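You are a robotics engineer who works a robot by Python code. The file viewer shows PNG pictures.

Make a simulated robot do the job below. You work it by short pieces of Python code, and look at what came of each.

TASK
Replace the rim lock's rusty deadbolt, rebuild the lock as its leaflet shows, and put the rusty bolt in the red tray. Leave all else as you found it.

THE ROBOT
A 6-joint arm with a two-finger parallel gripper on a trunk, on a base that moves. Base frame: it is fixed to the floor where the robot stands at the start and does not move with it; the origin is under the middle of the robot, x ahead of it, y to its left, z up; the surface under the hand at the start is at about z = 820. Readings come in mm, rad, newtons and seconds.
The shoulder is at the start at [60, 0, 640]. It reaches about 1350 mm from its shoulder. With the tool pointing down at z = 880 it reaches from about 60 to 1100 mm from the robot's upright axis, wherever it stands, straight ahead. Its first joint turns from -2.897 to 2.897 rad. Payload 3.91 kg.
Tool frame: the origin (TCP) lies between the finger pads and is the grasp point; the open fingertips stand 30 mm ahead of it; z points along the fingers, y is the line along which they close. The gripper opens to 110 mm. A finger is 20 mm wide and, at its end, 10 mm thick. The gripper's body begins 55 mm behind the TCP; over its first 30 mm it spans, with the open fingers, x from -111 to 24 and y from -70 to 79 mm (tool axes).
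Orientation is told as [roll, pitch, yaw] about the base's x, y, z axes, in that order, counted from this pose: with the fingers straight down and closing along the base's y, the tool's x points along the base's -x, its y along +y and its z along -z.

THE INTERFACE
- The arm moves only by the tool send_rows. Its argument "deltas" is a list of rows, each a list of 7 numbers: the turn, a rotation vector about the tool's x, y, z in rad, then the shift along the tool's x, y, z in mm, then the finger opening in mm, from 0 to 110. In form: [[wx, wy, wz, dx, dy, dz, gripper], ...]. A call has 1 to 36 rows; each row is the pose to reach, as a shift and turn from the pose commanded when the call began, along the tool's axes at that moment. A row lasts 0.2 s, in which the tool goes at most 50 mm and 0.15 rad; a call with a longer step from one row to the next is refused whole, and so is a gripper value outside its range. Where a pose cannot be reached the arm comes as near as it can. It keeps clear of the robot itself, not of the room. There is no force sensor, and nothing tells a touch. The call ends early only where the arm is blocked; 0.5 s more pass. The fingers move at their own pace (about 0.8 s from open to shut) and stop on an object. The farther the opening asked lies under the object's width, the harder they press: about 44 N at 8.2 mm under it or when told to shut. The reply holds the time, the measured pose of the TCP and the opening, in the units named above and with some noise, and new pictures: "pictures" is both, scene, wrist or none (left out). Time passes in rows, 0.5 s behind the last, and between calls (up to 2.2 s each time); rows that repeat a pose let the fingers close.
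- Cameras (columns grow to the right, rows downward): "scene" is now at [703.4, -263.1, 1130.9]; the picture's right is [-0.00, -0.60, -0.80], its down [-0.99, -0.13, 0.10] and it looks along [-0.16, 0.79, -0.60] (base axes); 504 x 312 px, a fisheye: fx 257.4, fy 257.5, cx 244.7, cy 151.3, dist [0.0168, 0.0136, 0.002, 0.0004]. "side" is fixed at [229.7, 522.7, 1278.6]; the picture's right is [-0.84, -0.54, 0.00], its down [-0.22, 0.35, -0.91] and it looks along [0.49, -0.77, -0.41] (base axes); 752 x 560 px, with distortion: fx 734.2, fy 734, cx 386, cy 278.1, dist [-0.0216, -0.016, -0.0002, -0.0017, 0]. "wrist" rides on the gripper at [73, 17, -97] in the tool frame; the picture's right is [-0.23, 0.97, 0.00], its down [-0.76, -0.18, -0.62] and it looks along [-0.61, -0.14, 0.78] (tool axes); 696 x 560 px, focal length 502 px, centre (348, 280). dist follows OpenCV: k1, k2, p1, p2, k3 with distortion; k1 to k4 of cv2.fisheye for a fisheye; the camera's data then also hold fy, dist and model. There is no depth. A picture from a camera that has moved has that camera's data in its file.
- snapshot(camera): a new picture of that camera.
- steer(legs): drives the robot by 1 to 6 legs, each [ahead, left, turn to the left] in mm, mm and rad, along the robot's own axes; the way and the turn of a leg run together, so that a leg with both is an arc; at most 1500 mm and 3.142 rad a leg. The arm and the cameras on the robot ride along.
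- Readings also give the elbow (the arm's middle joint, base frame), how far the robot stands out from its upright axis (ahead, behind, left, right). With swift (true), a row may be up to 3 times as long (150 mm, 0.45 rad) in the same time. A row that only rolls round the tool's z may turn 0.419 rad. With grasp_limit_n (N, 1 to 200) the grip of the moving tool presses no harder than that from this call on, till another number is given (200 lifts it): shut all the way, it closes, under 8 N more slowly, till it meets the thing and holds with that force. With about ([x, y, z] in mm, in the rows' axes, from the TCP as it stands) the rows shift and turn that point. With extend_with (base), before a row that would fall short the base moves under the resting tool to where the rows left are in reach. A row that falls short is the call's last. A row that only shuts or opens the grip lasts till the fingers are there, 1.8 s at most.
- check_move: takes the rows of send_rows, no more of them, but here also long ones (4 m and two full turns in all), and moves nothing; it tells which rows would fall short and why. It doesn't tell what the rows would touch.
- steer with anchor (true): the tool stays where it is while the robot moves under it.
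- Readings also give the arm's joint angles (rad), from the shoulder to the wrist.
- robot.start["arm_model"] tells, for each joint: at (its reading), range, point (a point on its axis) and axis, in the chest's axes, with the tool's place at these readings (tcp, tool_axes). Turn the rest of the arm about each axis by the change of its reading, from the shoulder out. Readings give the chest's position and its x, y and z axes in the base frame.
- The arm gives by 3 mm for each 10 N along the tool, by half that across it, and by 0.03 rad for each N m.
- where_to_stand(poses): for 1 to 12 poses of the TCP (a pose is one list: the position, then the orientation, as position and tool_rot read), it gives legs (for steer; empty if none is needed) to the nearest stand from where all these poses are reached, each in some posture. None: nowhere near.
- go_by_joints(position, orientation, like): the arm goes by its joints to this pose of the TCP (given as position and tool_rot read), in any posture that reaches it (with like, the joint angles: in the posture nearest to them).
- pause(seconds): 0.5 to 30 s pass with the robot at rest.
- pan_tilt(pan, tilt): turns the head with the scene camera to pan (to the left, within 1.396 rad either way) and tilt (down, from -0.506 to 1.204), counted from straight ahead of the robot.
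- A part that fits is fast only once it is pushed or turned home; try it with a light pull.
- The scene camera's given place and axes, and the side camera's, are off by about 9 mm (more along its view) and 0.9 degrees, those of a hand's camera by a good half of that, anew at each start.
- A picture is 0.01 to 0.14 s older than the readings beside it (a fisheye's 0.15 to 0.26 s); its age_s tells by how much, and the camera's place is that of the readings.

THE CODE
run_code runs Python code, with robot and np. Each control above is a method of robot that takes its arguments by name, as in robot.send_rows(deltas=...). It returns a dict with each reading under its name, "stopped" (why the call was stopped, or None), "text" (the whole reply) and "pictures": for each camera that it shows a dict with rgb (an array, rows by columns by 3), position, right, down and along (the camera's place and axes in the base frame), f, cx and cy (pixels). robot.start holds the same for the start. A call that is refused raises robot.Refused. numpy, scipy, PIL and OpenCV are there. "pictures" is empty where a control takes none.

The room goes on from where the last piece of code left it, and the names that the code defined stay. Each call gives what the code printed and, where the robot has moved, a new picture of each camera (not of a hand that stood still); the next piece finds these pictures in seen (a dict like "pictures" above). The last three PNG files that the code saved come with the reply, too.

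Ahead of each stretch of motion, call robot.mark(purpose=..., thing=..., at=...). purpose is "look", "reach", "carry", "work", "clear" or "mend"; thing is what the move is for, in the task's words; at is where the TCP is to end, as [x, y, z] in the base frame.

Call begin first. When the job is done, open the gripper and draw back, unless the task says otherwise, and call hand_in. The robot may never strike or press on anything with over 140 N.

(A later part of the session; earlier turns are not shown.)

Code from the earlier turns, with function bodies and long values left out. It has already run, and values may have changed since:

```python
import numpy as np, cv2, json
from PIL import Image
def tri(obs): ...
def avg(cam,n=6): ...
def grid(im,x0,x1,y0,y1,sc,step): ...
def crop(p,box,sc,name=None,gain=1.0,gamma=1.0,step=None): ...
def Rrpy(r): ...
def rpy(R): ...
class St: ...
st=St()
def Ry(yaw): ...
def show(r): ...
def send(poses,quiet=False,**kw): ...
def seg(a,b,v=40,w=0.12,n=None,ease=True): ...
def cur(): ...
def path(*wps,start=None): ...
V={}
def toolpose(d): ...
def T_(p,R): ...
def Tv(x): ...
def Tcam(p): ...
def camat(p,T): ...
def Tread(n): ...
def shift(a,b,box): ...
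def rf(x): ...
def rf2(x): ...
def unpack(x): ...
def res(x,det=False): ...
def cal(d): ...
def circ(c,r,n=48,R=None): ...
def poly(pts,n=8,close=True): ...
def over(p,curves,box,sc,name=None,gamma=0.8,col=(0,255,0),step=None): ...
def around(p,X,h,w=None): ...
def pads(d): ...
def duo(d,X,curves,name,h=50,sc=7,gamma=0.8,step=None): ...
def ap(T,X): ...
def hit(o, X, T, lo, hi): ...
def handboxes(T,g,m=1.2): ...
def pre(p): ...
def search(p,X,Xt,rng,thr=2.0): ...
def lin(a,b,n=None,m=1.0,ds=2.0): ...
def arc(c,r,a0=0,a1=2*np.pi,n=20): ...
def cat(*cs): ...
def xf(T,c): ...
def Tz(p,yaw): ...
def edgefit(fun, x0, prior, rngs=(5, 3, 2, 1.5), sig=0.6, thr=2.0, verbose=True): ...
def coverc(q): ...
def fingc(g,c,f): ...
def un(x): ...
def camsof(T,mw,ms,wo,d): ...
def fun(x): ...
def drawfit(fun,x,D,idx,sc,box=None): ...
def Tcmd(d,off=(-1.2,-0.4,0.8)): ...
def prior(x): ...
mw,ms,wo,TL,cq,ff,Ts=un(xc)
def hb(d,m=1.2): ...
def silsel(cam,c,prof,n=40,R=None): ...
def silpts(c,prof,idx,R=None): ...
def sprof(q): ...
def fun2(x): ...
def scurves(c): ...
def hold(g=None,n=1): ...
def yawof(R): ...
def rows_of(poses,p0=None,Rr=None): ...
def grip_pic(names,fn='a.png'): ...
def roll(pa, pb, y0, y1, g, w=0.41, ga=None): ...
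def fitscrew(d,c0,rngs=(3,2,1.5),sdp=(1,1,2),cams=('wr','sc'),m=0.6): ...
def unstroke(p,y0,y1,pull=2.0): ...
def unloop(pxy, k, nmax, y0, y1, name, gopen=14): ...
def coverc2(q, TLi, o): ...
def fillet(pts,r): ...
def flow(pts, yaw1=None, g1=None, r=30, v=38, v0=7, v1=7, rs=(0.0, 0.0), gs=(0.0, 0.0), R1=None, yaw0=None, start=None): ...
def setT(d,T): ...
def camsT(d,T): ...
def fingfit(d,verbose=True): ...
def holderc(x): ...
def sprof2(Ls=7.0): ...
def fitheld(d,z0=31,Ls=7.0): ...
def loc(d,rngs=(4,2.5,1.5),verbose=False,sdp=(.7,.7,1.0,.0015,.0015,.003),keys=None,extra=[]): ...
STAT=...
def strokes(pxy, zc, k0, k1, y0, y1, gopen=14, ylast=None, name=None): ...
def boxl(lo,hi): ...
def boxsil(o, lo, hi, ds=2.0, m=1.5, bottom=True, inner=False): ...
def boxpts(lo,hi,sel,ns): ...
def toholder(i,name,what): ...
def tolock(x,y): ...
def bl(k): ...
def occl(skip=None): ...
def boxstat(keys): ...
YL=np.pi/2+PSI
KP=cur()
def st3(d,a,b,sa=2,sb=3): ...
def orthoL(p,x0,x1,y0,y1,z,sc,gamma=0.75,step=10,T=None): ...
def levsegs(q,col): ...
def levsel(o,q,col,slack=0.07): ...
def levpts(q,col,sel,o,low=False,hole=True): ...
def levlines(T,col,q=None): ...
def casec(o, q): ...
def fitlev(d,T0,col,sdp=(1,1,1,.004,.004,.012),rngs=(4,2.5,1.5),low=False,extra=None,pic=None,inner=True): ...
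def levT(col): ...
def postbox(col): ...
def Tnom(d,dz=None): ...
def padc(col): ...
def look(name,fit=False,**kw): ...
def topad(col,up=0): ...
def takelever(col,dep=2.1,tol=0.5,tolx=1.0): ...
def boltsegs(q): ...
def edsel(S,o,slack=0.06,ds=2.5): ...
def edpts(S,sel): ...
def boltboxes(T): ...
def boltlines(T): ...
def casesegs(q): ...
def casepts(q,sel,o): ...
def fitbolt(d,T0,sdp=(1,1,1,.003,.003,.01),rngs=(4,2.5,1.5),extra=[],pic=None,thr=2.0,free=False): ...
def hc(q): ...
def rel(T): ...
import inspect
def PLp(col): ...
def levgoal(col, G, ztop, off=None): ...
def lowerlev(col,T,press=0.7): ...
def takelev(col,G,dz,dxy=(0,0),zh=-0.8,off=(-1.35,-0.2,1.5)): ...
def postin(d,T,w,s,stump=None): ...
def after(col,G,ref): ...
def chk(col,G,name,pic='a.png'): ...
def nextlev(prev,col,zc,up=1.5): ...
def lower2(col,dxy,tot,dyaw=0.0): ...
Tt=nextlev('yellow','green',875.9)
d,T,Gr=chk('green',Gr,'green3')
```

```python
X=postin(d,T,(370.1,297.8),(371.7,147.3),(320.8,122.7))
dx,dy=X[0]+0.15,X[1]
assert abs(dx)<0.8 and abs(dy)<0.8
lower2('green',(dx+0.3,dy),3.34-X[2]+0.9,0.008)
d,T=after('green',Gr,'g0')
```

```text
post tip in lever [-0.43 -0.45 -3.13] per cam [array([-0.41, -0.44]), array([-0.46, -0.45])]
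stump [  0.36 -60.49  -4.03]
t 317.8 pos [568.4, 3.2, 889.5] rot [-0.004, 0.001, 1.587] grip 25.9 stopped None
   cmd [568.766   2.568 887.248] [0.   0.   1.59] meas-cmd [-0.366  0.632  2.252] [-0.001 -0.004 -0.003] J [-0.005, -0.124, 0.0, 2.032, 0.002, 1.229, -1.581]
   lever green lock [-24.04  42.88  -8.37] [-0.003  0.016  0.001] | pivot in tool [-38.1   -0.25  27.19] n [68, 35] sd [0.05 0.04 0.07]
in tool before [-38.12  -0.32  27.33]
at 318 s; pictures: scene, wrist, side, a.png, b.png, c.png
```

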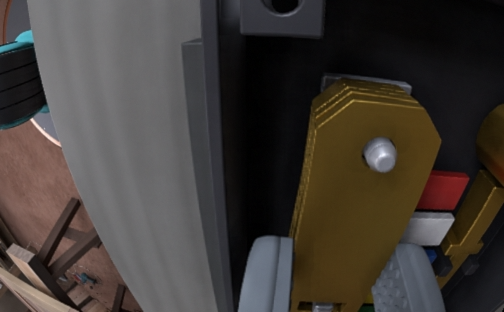

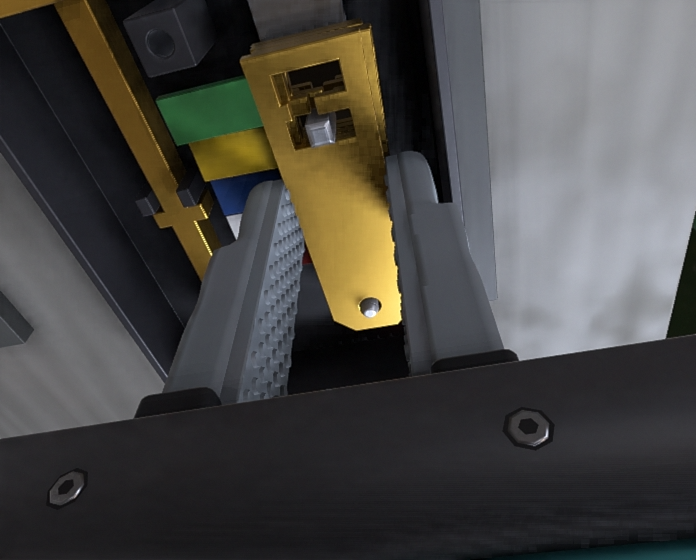

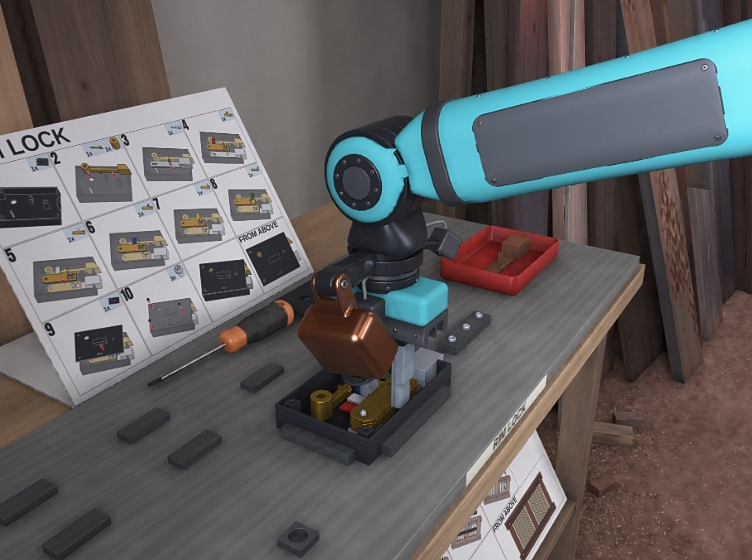

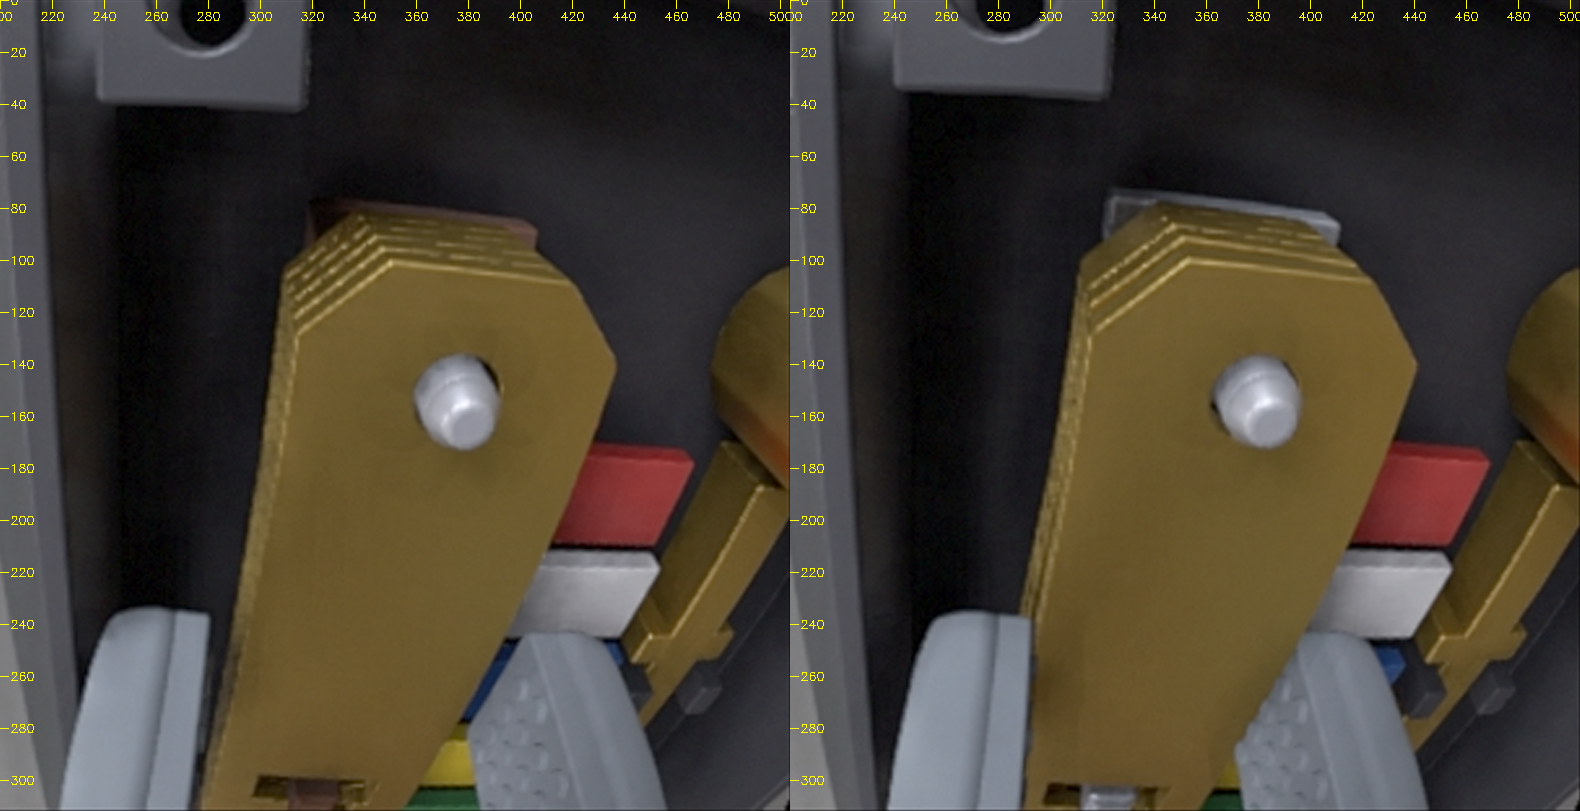

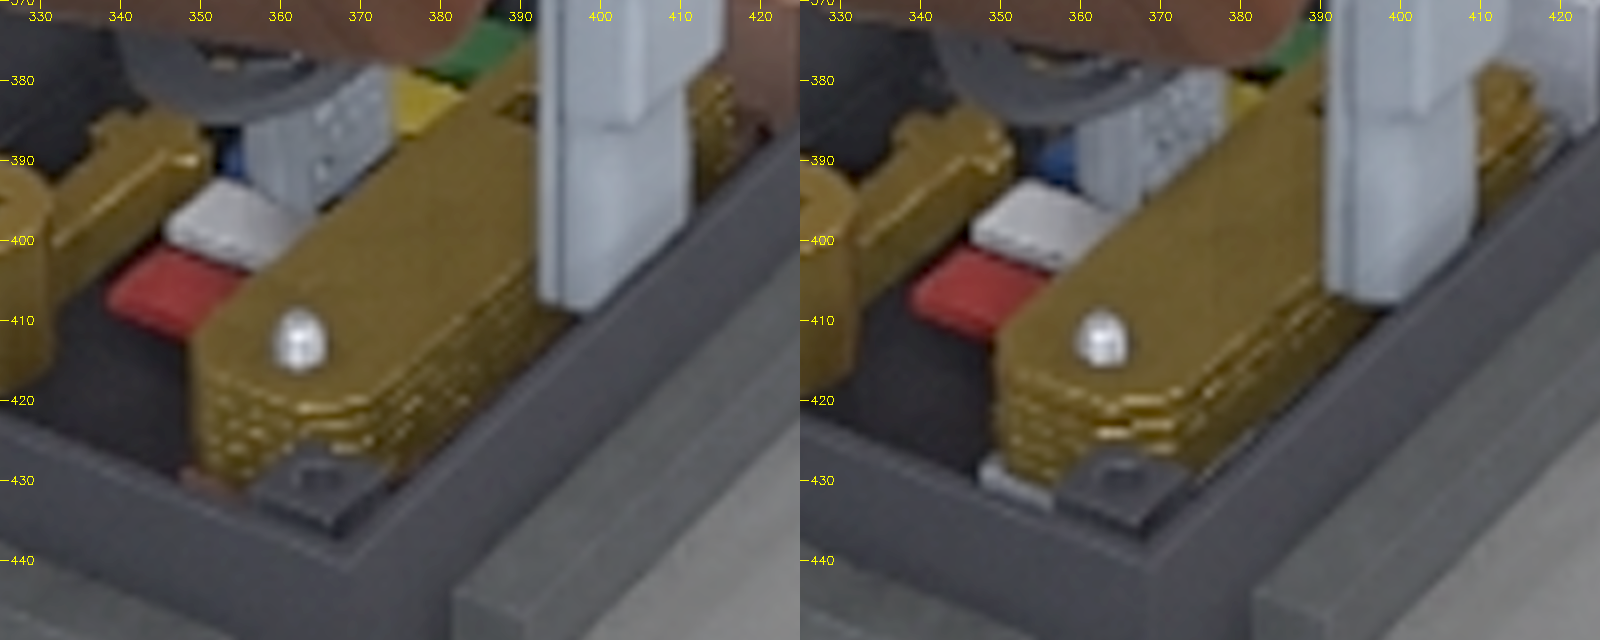

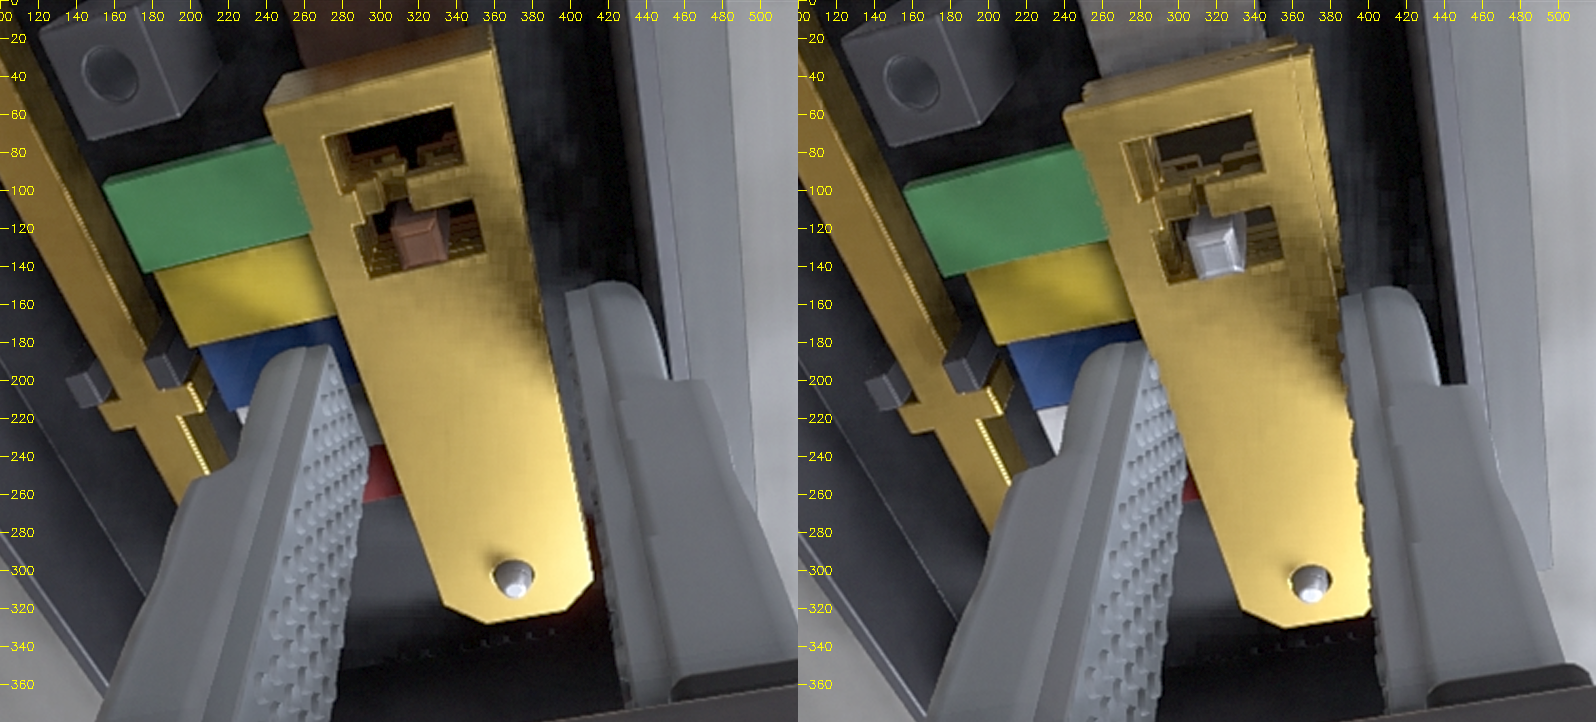

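```python
robot.mark(purpose='mend',thing='yellow lever',at=list(st.p+[0,2.5,-1.7]))
p0=st.p+[0.2,2.5,-1.7]; R0=Ry(YL+0.004)
send(hold(32.5),quiet=True)
send([(p0,R0,32.5),(p0,R0,23.5)],quiet=True)
send(hold(),quiet=False)
d=look('green5')
A=[crop(V[n]['wrist'],(100,0,520,380),1.9,gamma=0.7,step=20) for n in ['green4','green5']]
Image.fromarray(np.hstack(A)).save('c.png')
A=[crop(V[n]['scene'],(200,0,504,312),2.6,gamma=0.7,step=20) for n in ['green4','green5']]
Image.fromarray(np.hstack(A)).save('a.png')
print(cq); print(KP)
```

```text
t 319.6 pos [569.0, 3.8, 887.4] rot [0.0, 0.005, 1.586] grip 26.6 stopped None
   cmd [568.966   5.068 885.548] [0. 0. 0.] meas-cmd [ 0.034 -1.268  1.852] [-0.004  0.004  1.586] J [-0.012, -0.12, 0.0, 2.033, -0.005, 1.227, -1.573]
[ 55.144  80.099  27.009  42.357   7.214 -43.208   8.125   3.27 ]
(array([ 765.3  , -195.5  ,  880.797]), array([[ 0.01, -1.  ,  0.  ],
       [-1.  , -0.01,  0.  ],
       [ 0.  ,  0.  , -1.  ]]), np.float64(0.0))
at 320 s; pictures: scene, wrist, side, c.png, a.png
```

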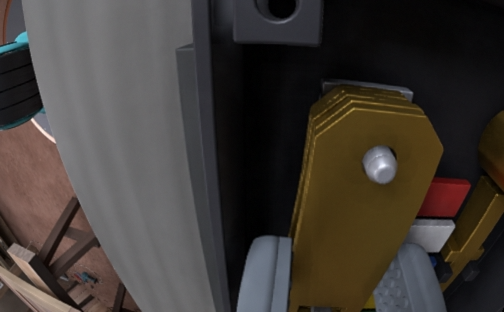

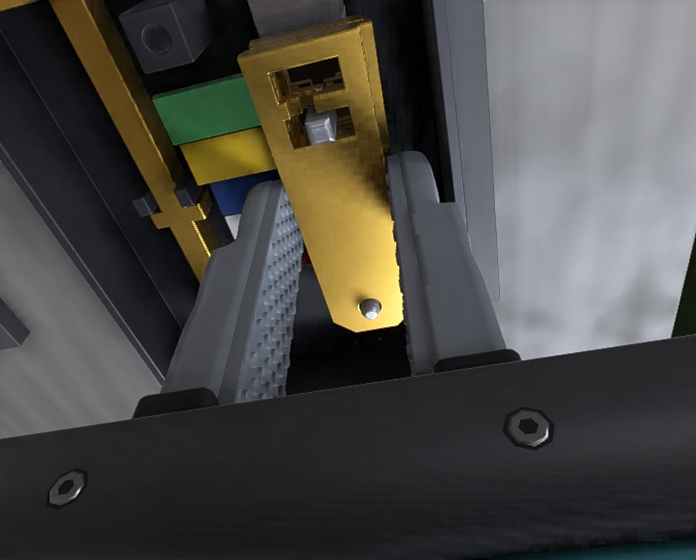

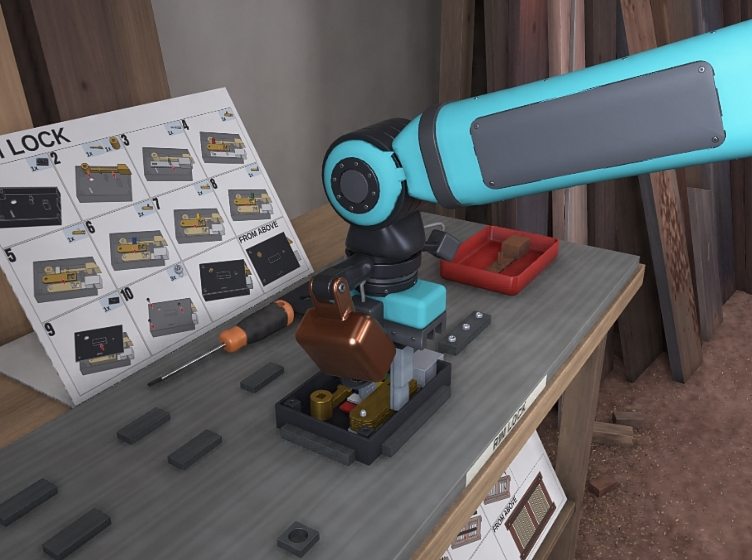

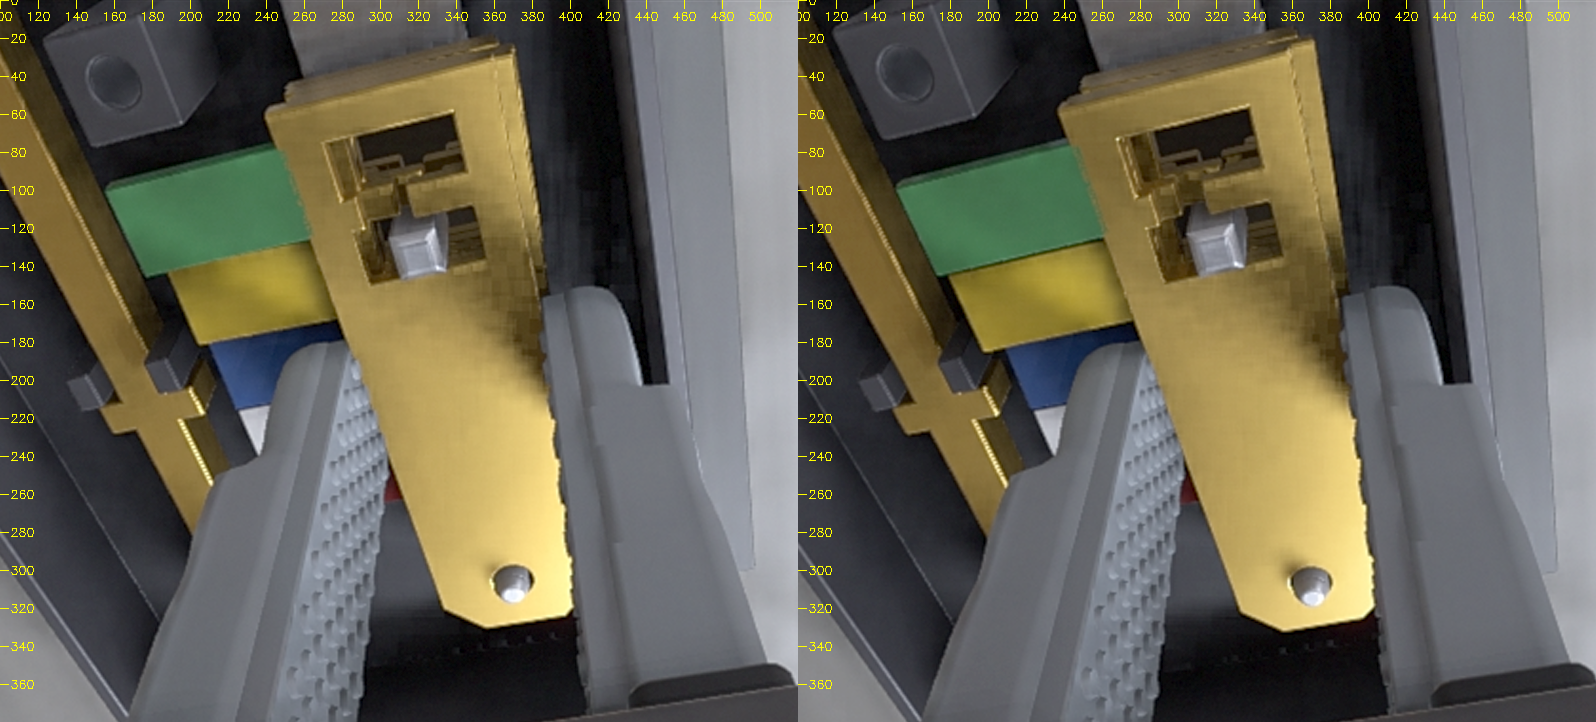

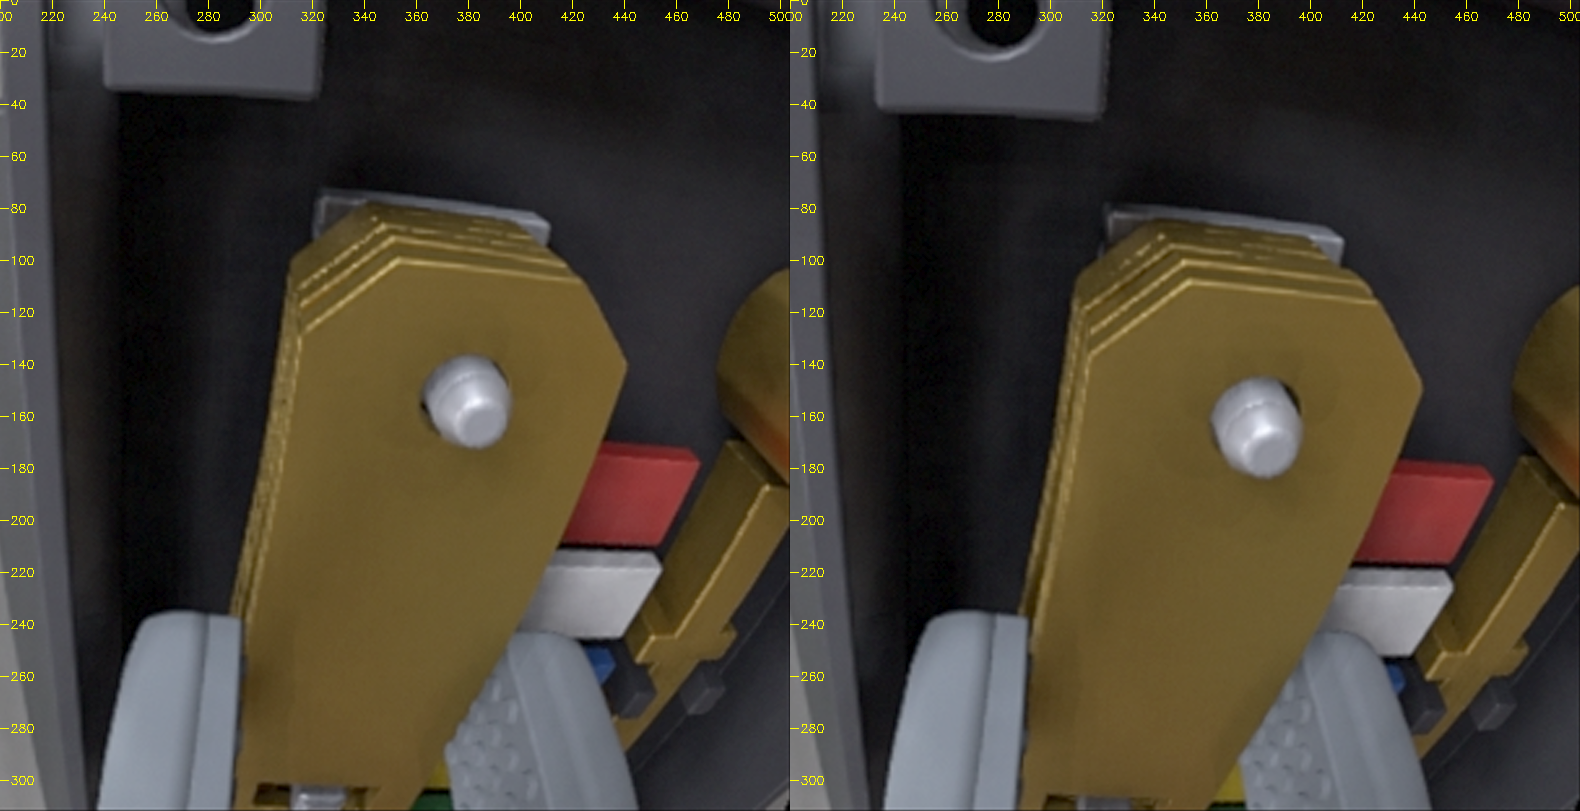

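```python
R0=np.diag([-1.,1,-1])
print(yawof(st.R), rpy(st.R), Ry(YL))
d=V['green5']; d['so']=Tnom(d)[:3,:3].T@np.array([1.32,2.06,0]); setT(d,Tnom(d))
G=Gr.copy(); G[0,3]+=1.8; G[2,3]-=2
T=fitlev(d,d['T']@G,'green',extra=postbox('green'))
cur_=[]
for k,(col,c) in enumerate([('green',(0,255,0)),('yellow',(255,255,0)),('blue',(0,120,255)),('white',(255,255,255)),('red',(255,0,0))]):
    cur_+=[(ap(T,np.array([[-13.09,-40,-3.1*k],[-13.09,-80,-3.1*k],[13.09,-80,-3.1*k],[13.09,-70,-3.1*k]])),c)]
a=over(d['wr'],cur_,(225,0,400,100),5,gamma=0.9,step=10); b=crop(d['wrist'],(225,0,400,100),5,gamma=0.9,step=10)
Image.fromarray(np.vstack([a,b])).save('a.png')
A=[crop(V[n]['side'],(340,360,425,440),7,gamma=0.7,step=10) for n in ['yellow2','green2']]
B_=[crop(V[n]['side'],(340,360,425,440),7,gamma=0.7,step=10) for n in ['yellowpad','greenpad']]
Image.fromarray(np.vstack([np.hstack(A),np.hstack(B_)])).save('b.png')
```

```text
1.5848522518192756 [0.    0.    1.585] [[ 0.01 -1.    0.  ]
 [-1.   -0.01  0.  ]
 [ 0.    0.   -1.  ]]
   lever green lock [-23.68  44.47  -8.52] [ 0.002  0.012 -0.004] | pivot in tool [-37.19  -0.17  25.63] n [64, 33] sd [0.06 0.04 0.08]
at 320 s; pictures: a.png, b.png
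```

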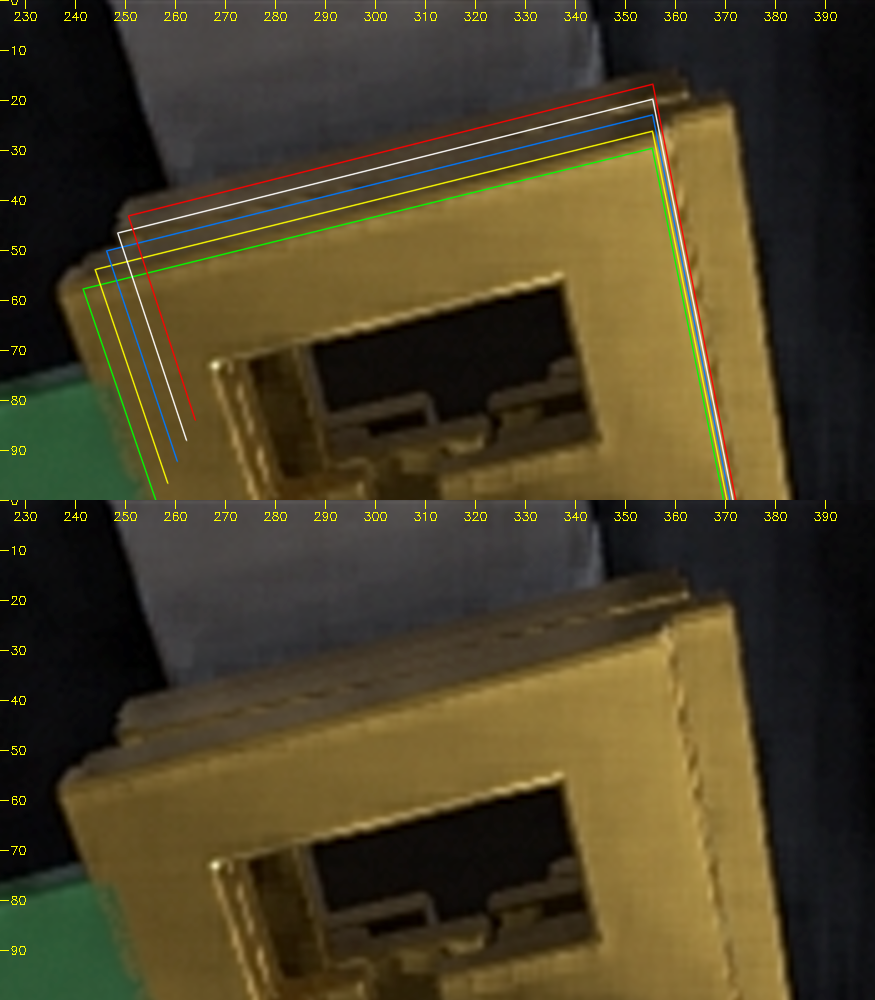

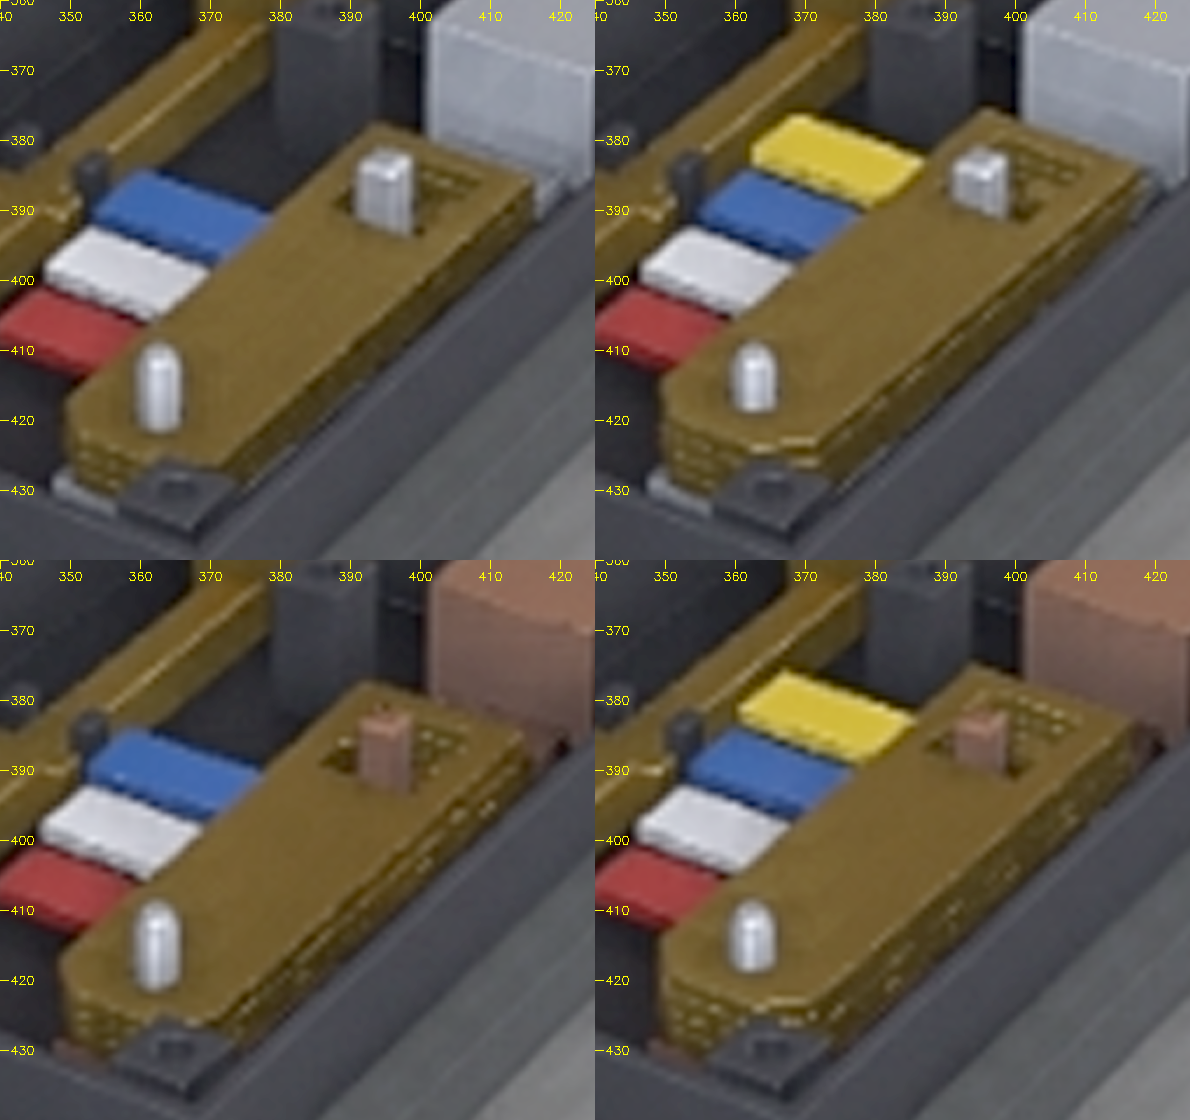

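```python
p0=st.p.copy(); pq=p0+[-0.5,13.2,-3.3]; Rq=st.R.copy()
robot.mark(purpose='mend',thing='blue lever',at=list(pq))
send(hold(32.5),quiet=True)
send([(p0+[-0.2,8,0],Rq,32.5),(p0+[-0.5,13.2,-0.6],Rq,32.5),(pq,Rq,32.5),(pq,Rq,32.5),(pq,Rq,23.5)])
d=look('green6')
A=[crop(V[n]['wrist'],(100,0,520,380),1.9,gamma=0.7,step=20) for n in ['green5','green6']]
Image.fromarray(np.hstack(A)).save('c.png')
A=[crop(V[n]['scene'],(200,0,504,312),2.6,gamma=0.7,step=20) for n in ['green5','green6']]
Image.fromarray(np.hstack(A)).save('a.png')
```

```text
t 321.8 pos [568.0, 20.0, 884.8] rot [0.003, -0.001, 1.587] grip 26.1 stopped None
   cmd [568.466  18.268 882.248] [0.    0.    1.585] meas-cmd [-0.466  1.732  2.552] [0.001 0.003 0.002] J [-0.038, -0.119, 0.0, 2.037, 0.003, 1.223, -1.548]
at 322 s; pictures: scene, wrist, side, c.png, a.png
```

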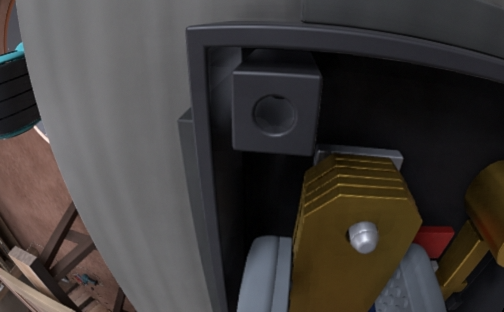

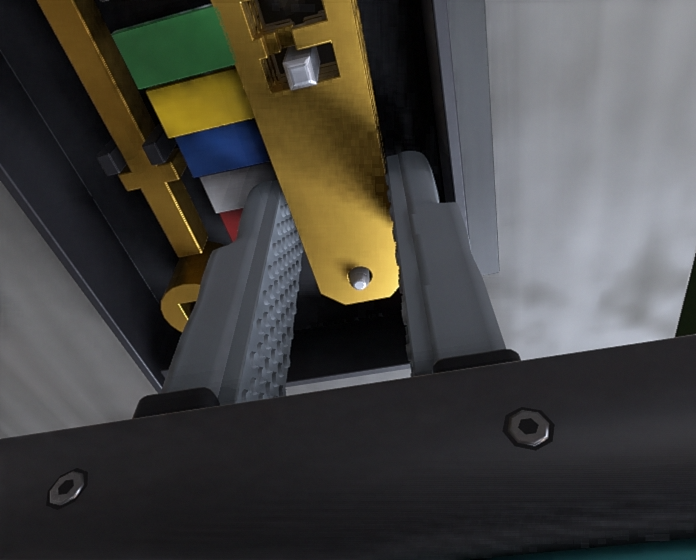

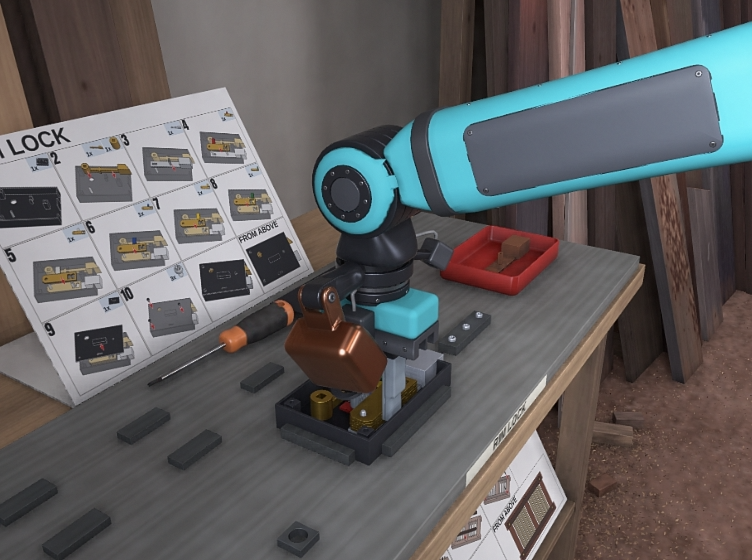

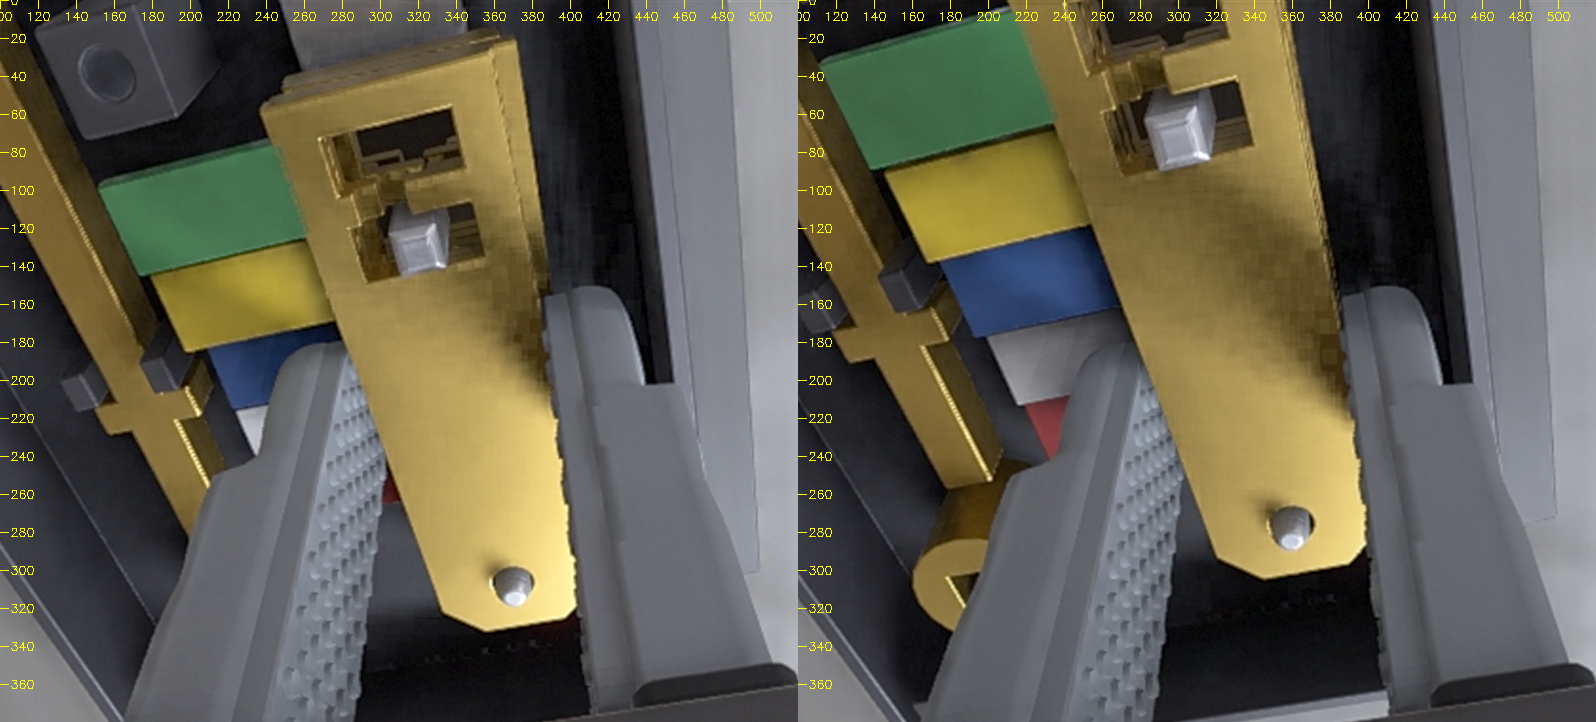

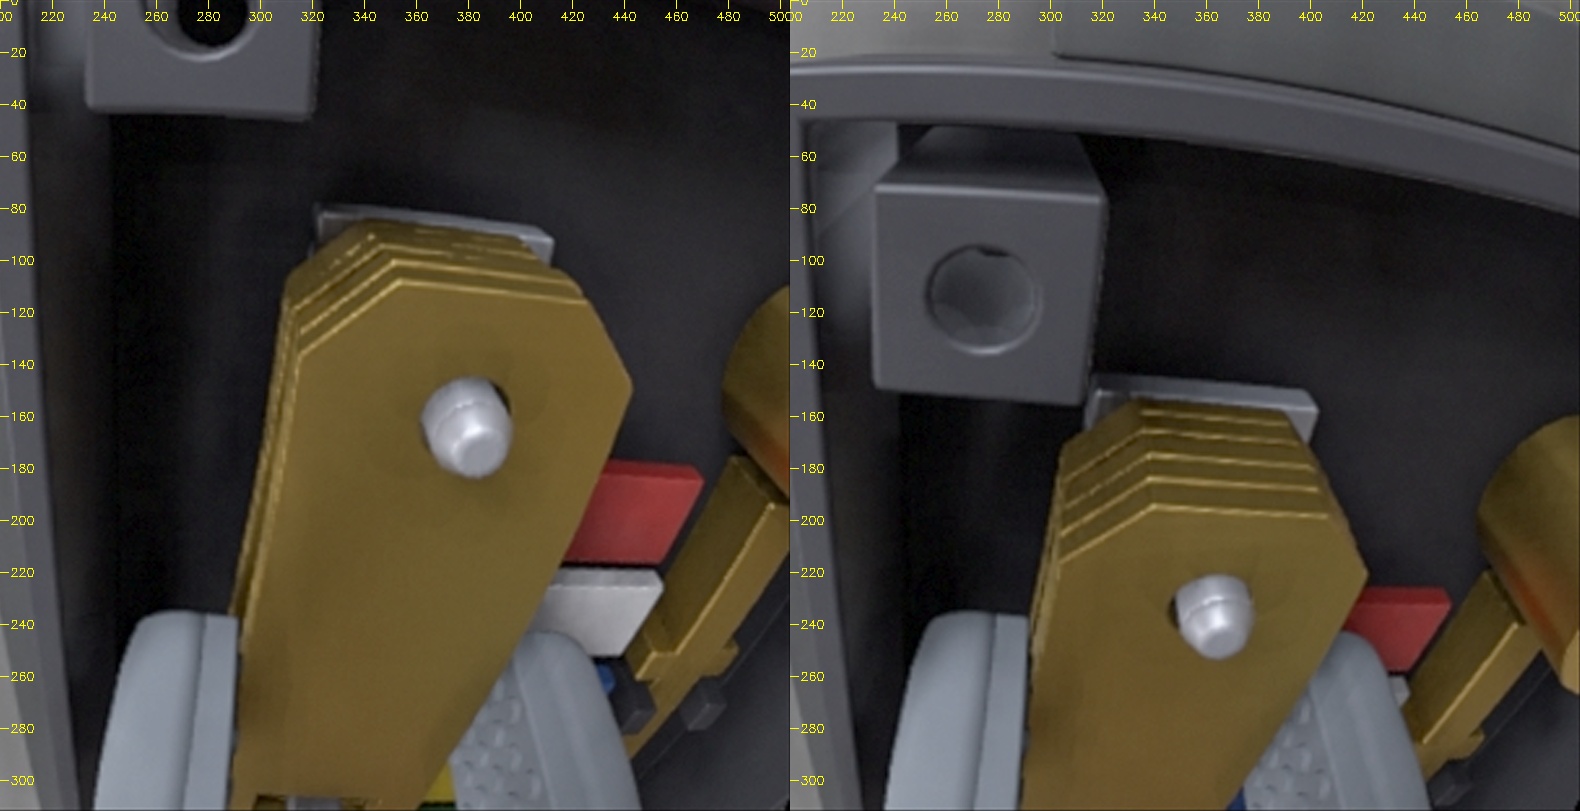

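```python
robot.mark(purpose='clear',thing='levers',at=list(st.p+[0,0,35]))
send(hold(32.5),quiet=True)
pk=KP[0]+[0,0,-2.2]; p0=st.p.copy()
robot.mark(purpose='reach',thing='cover',at=list(pk))
ps=flow([np.r_[p0[:2],922],np.r_[pk[:2],915],pk],yaw1=YL,g1=26,r=20,v1=4,rs=(30,20),gs=(40,20))
send(ps+ps[-1:])
d=look('K4')
A=[crop(V[n]['side'],(325,320,465,450),5.5,gamma=0.7,step=10) for n in ['K3','K4']]
Image.fromarray(np.hstack(A)).save('b.png')
A=[crop(V[n]['wrist'],(0,0,696,400),1.15,gamma=0.6,step=50) for n in ['K3','K4']]
B_=[crop(V[n]['scene'],(0,0,504,312),800/504,gamma=0.6,step=50) for n in ['K3','K4']]
w=min(A[0].shape[1],B_[0].shape[1]); Image.fromarray(np.vstack([np.hstack([a[:,:w] for a in A]),np.hstack([a[:,:w] for a in B_])])).save('a.png')
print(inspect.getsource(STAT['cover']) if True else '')
```

```text
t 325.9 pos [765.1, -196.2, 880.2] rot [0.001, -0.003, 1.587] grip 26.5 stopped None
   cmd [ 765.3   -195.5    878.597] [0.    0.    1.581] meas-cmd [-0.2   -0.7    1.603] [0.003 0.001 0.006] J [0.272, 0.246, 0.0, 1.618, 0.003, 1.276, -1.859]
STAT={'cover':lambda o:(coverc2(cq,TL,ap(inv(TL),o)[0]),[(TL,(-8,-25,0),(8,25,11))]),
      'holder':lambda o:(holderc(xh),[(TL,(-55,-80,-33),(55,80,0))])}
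at 326 s; pictures: scene, wrist, side, b.png, a.png
```

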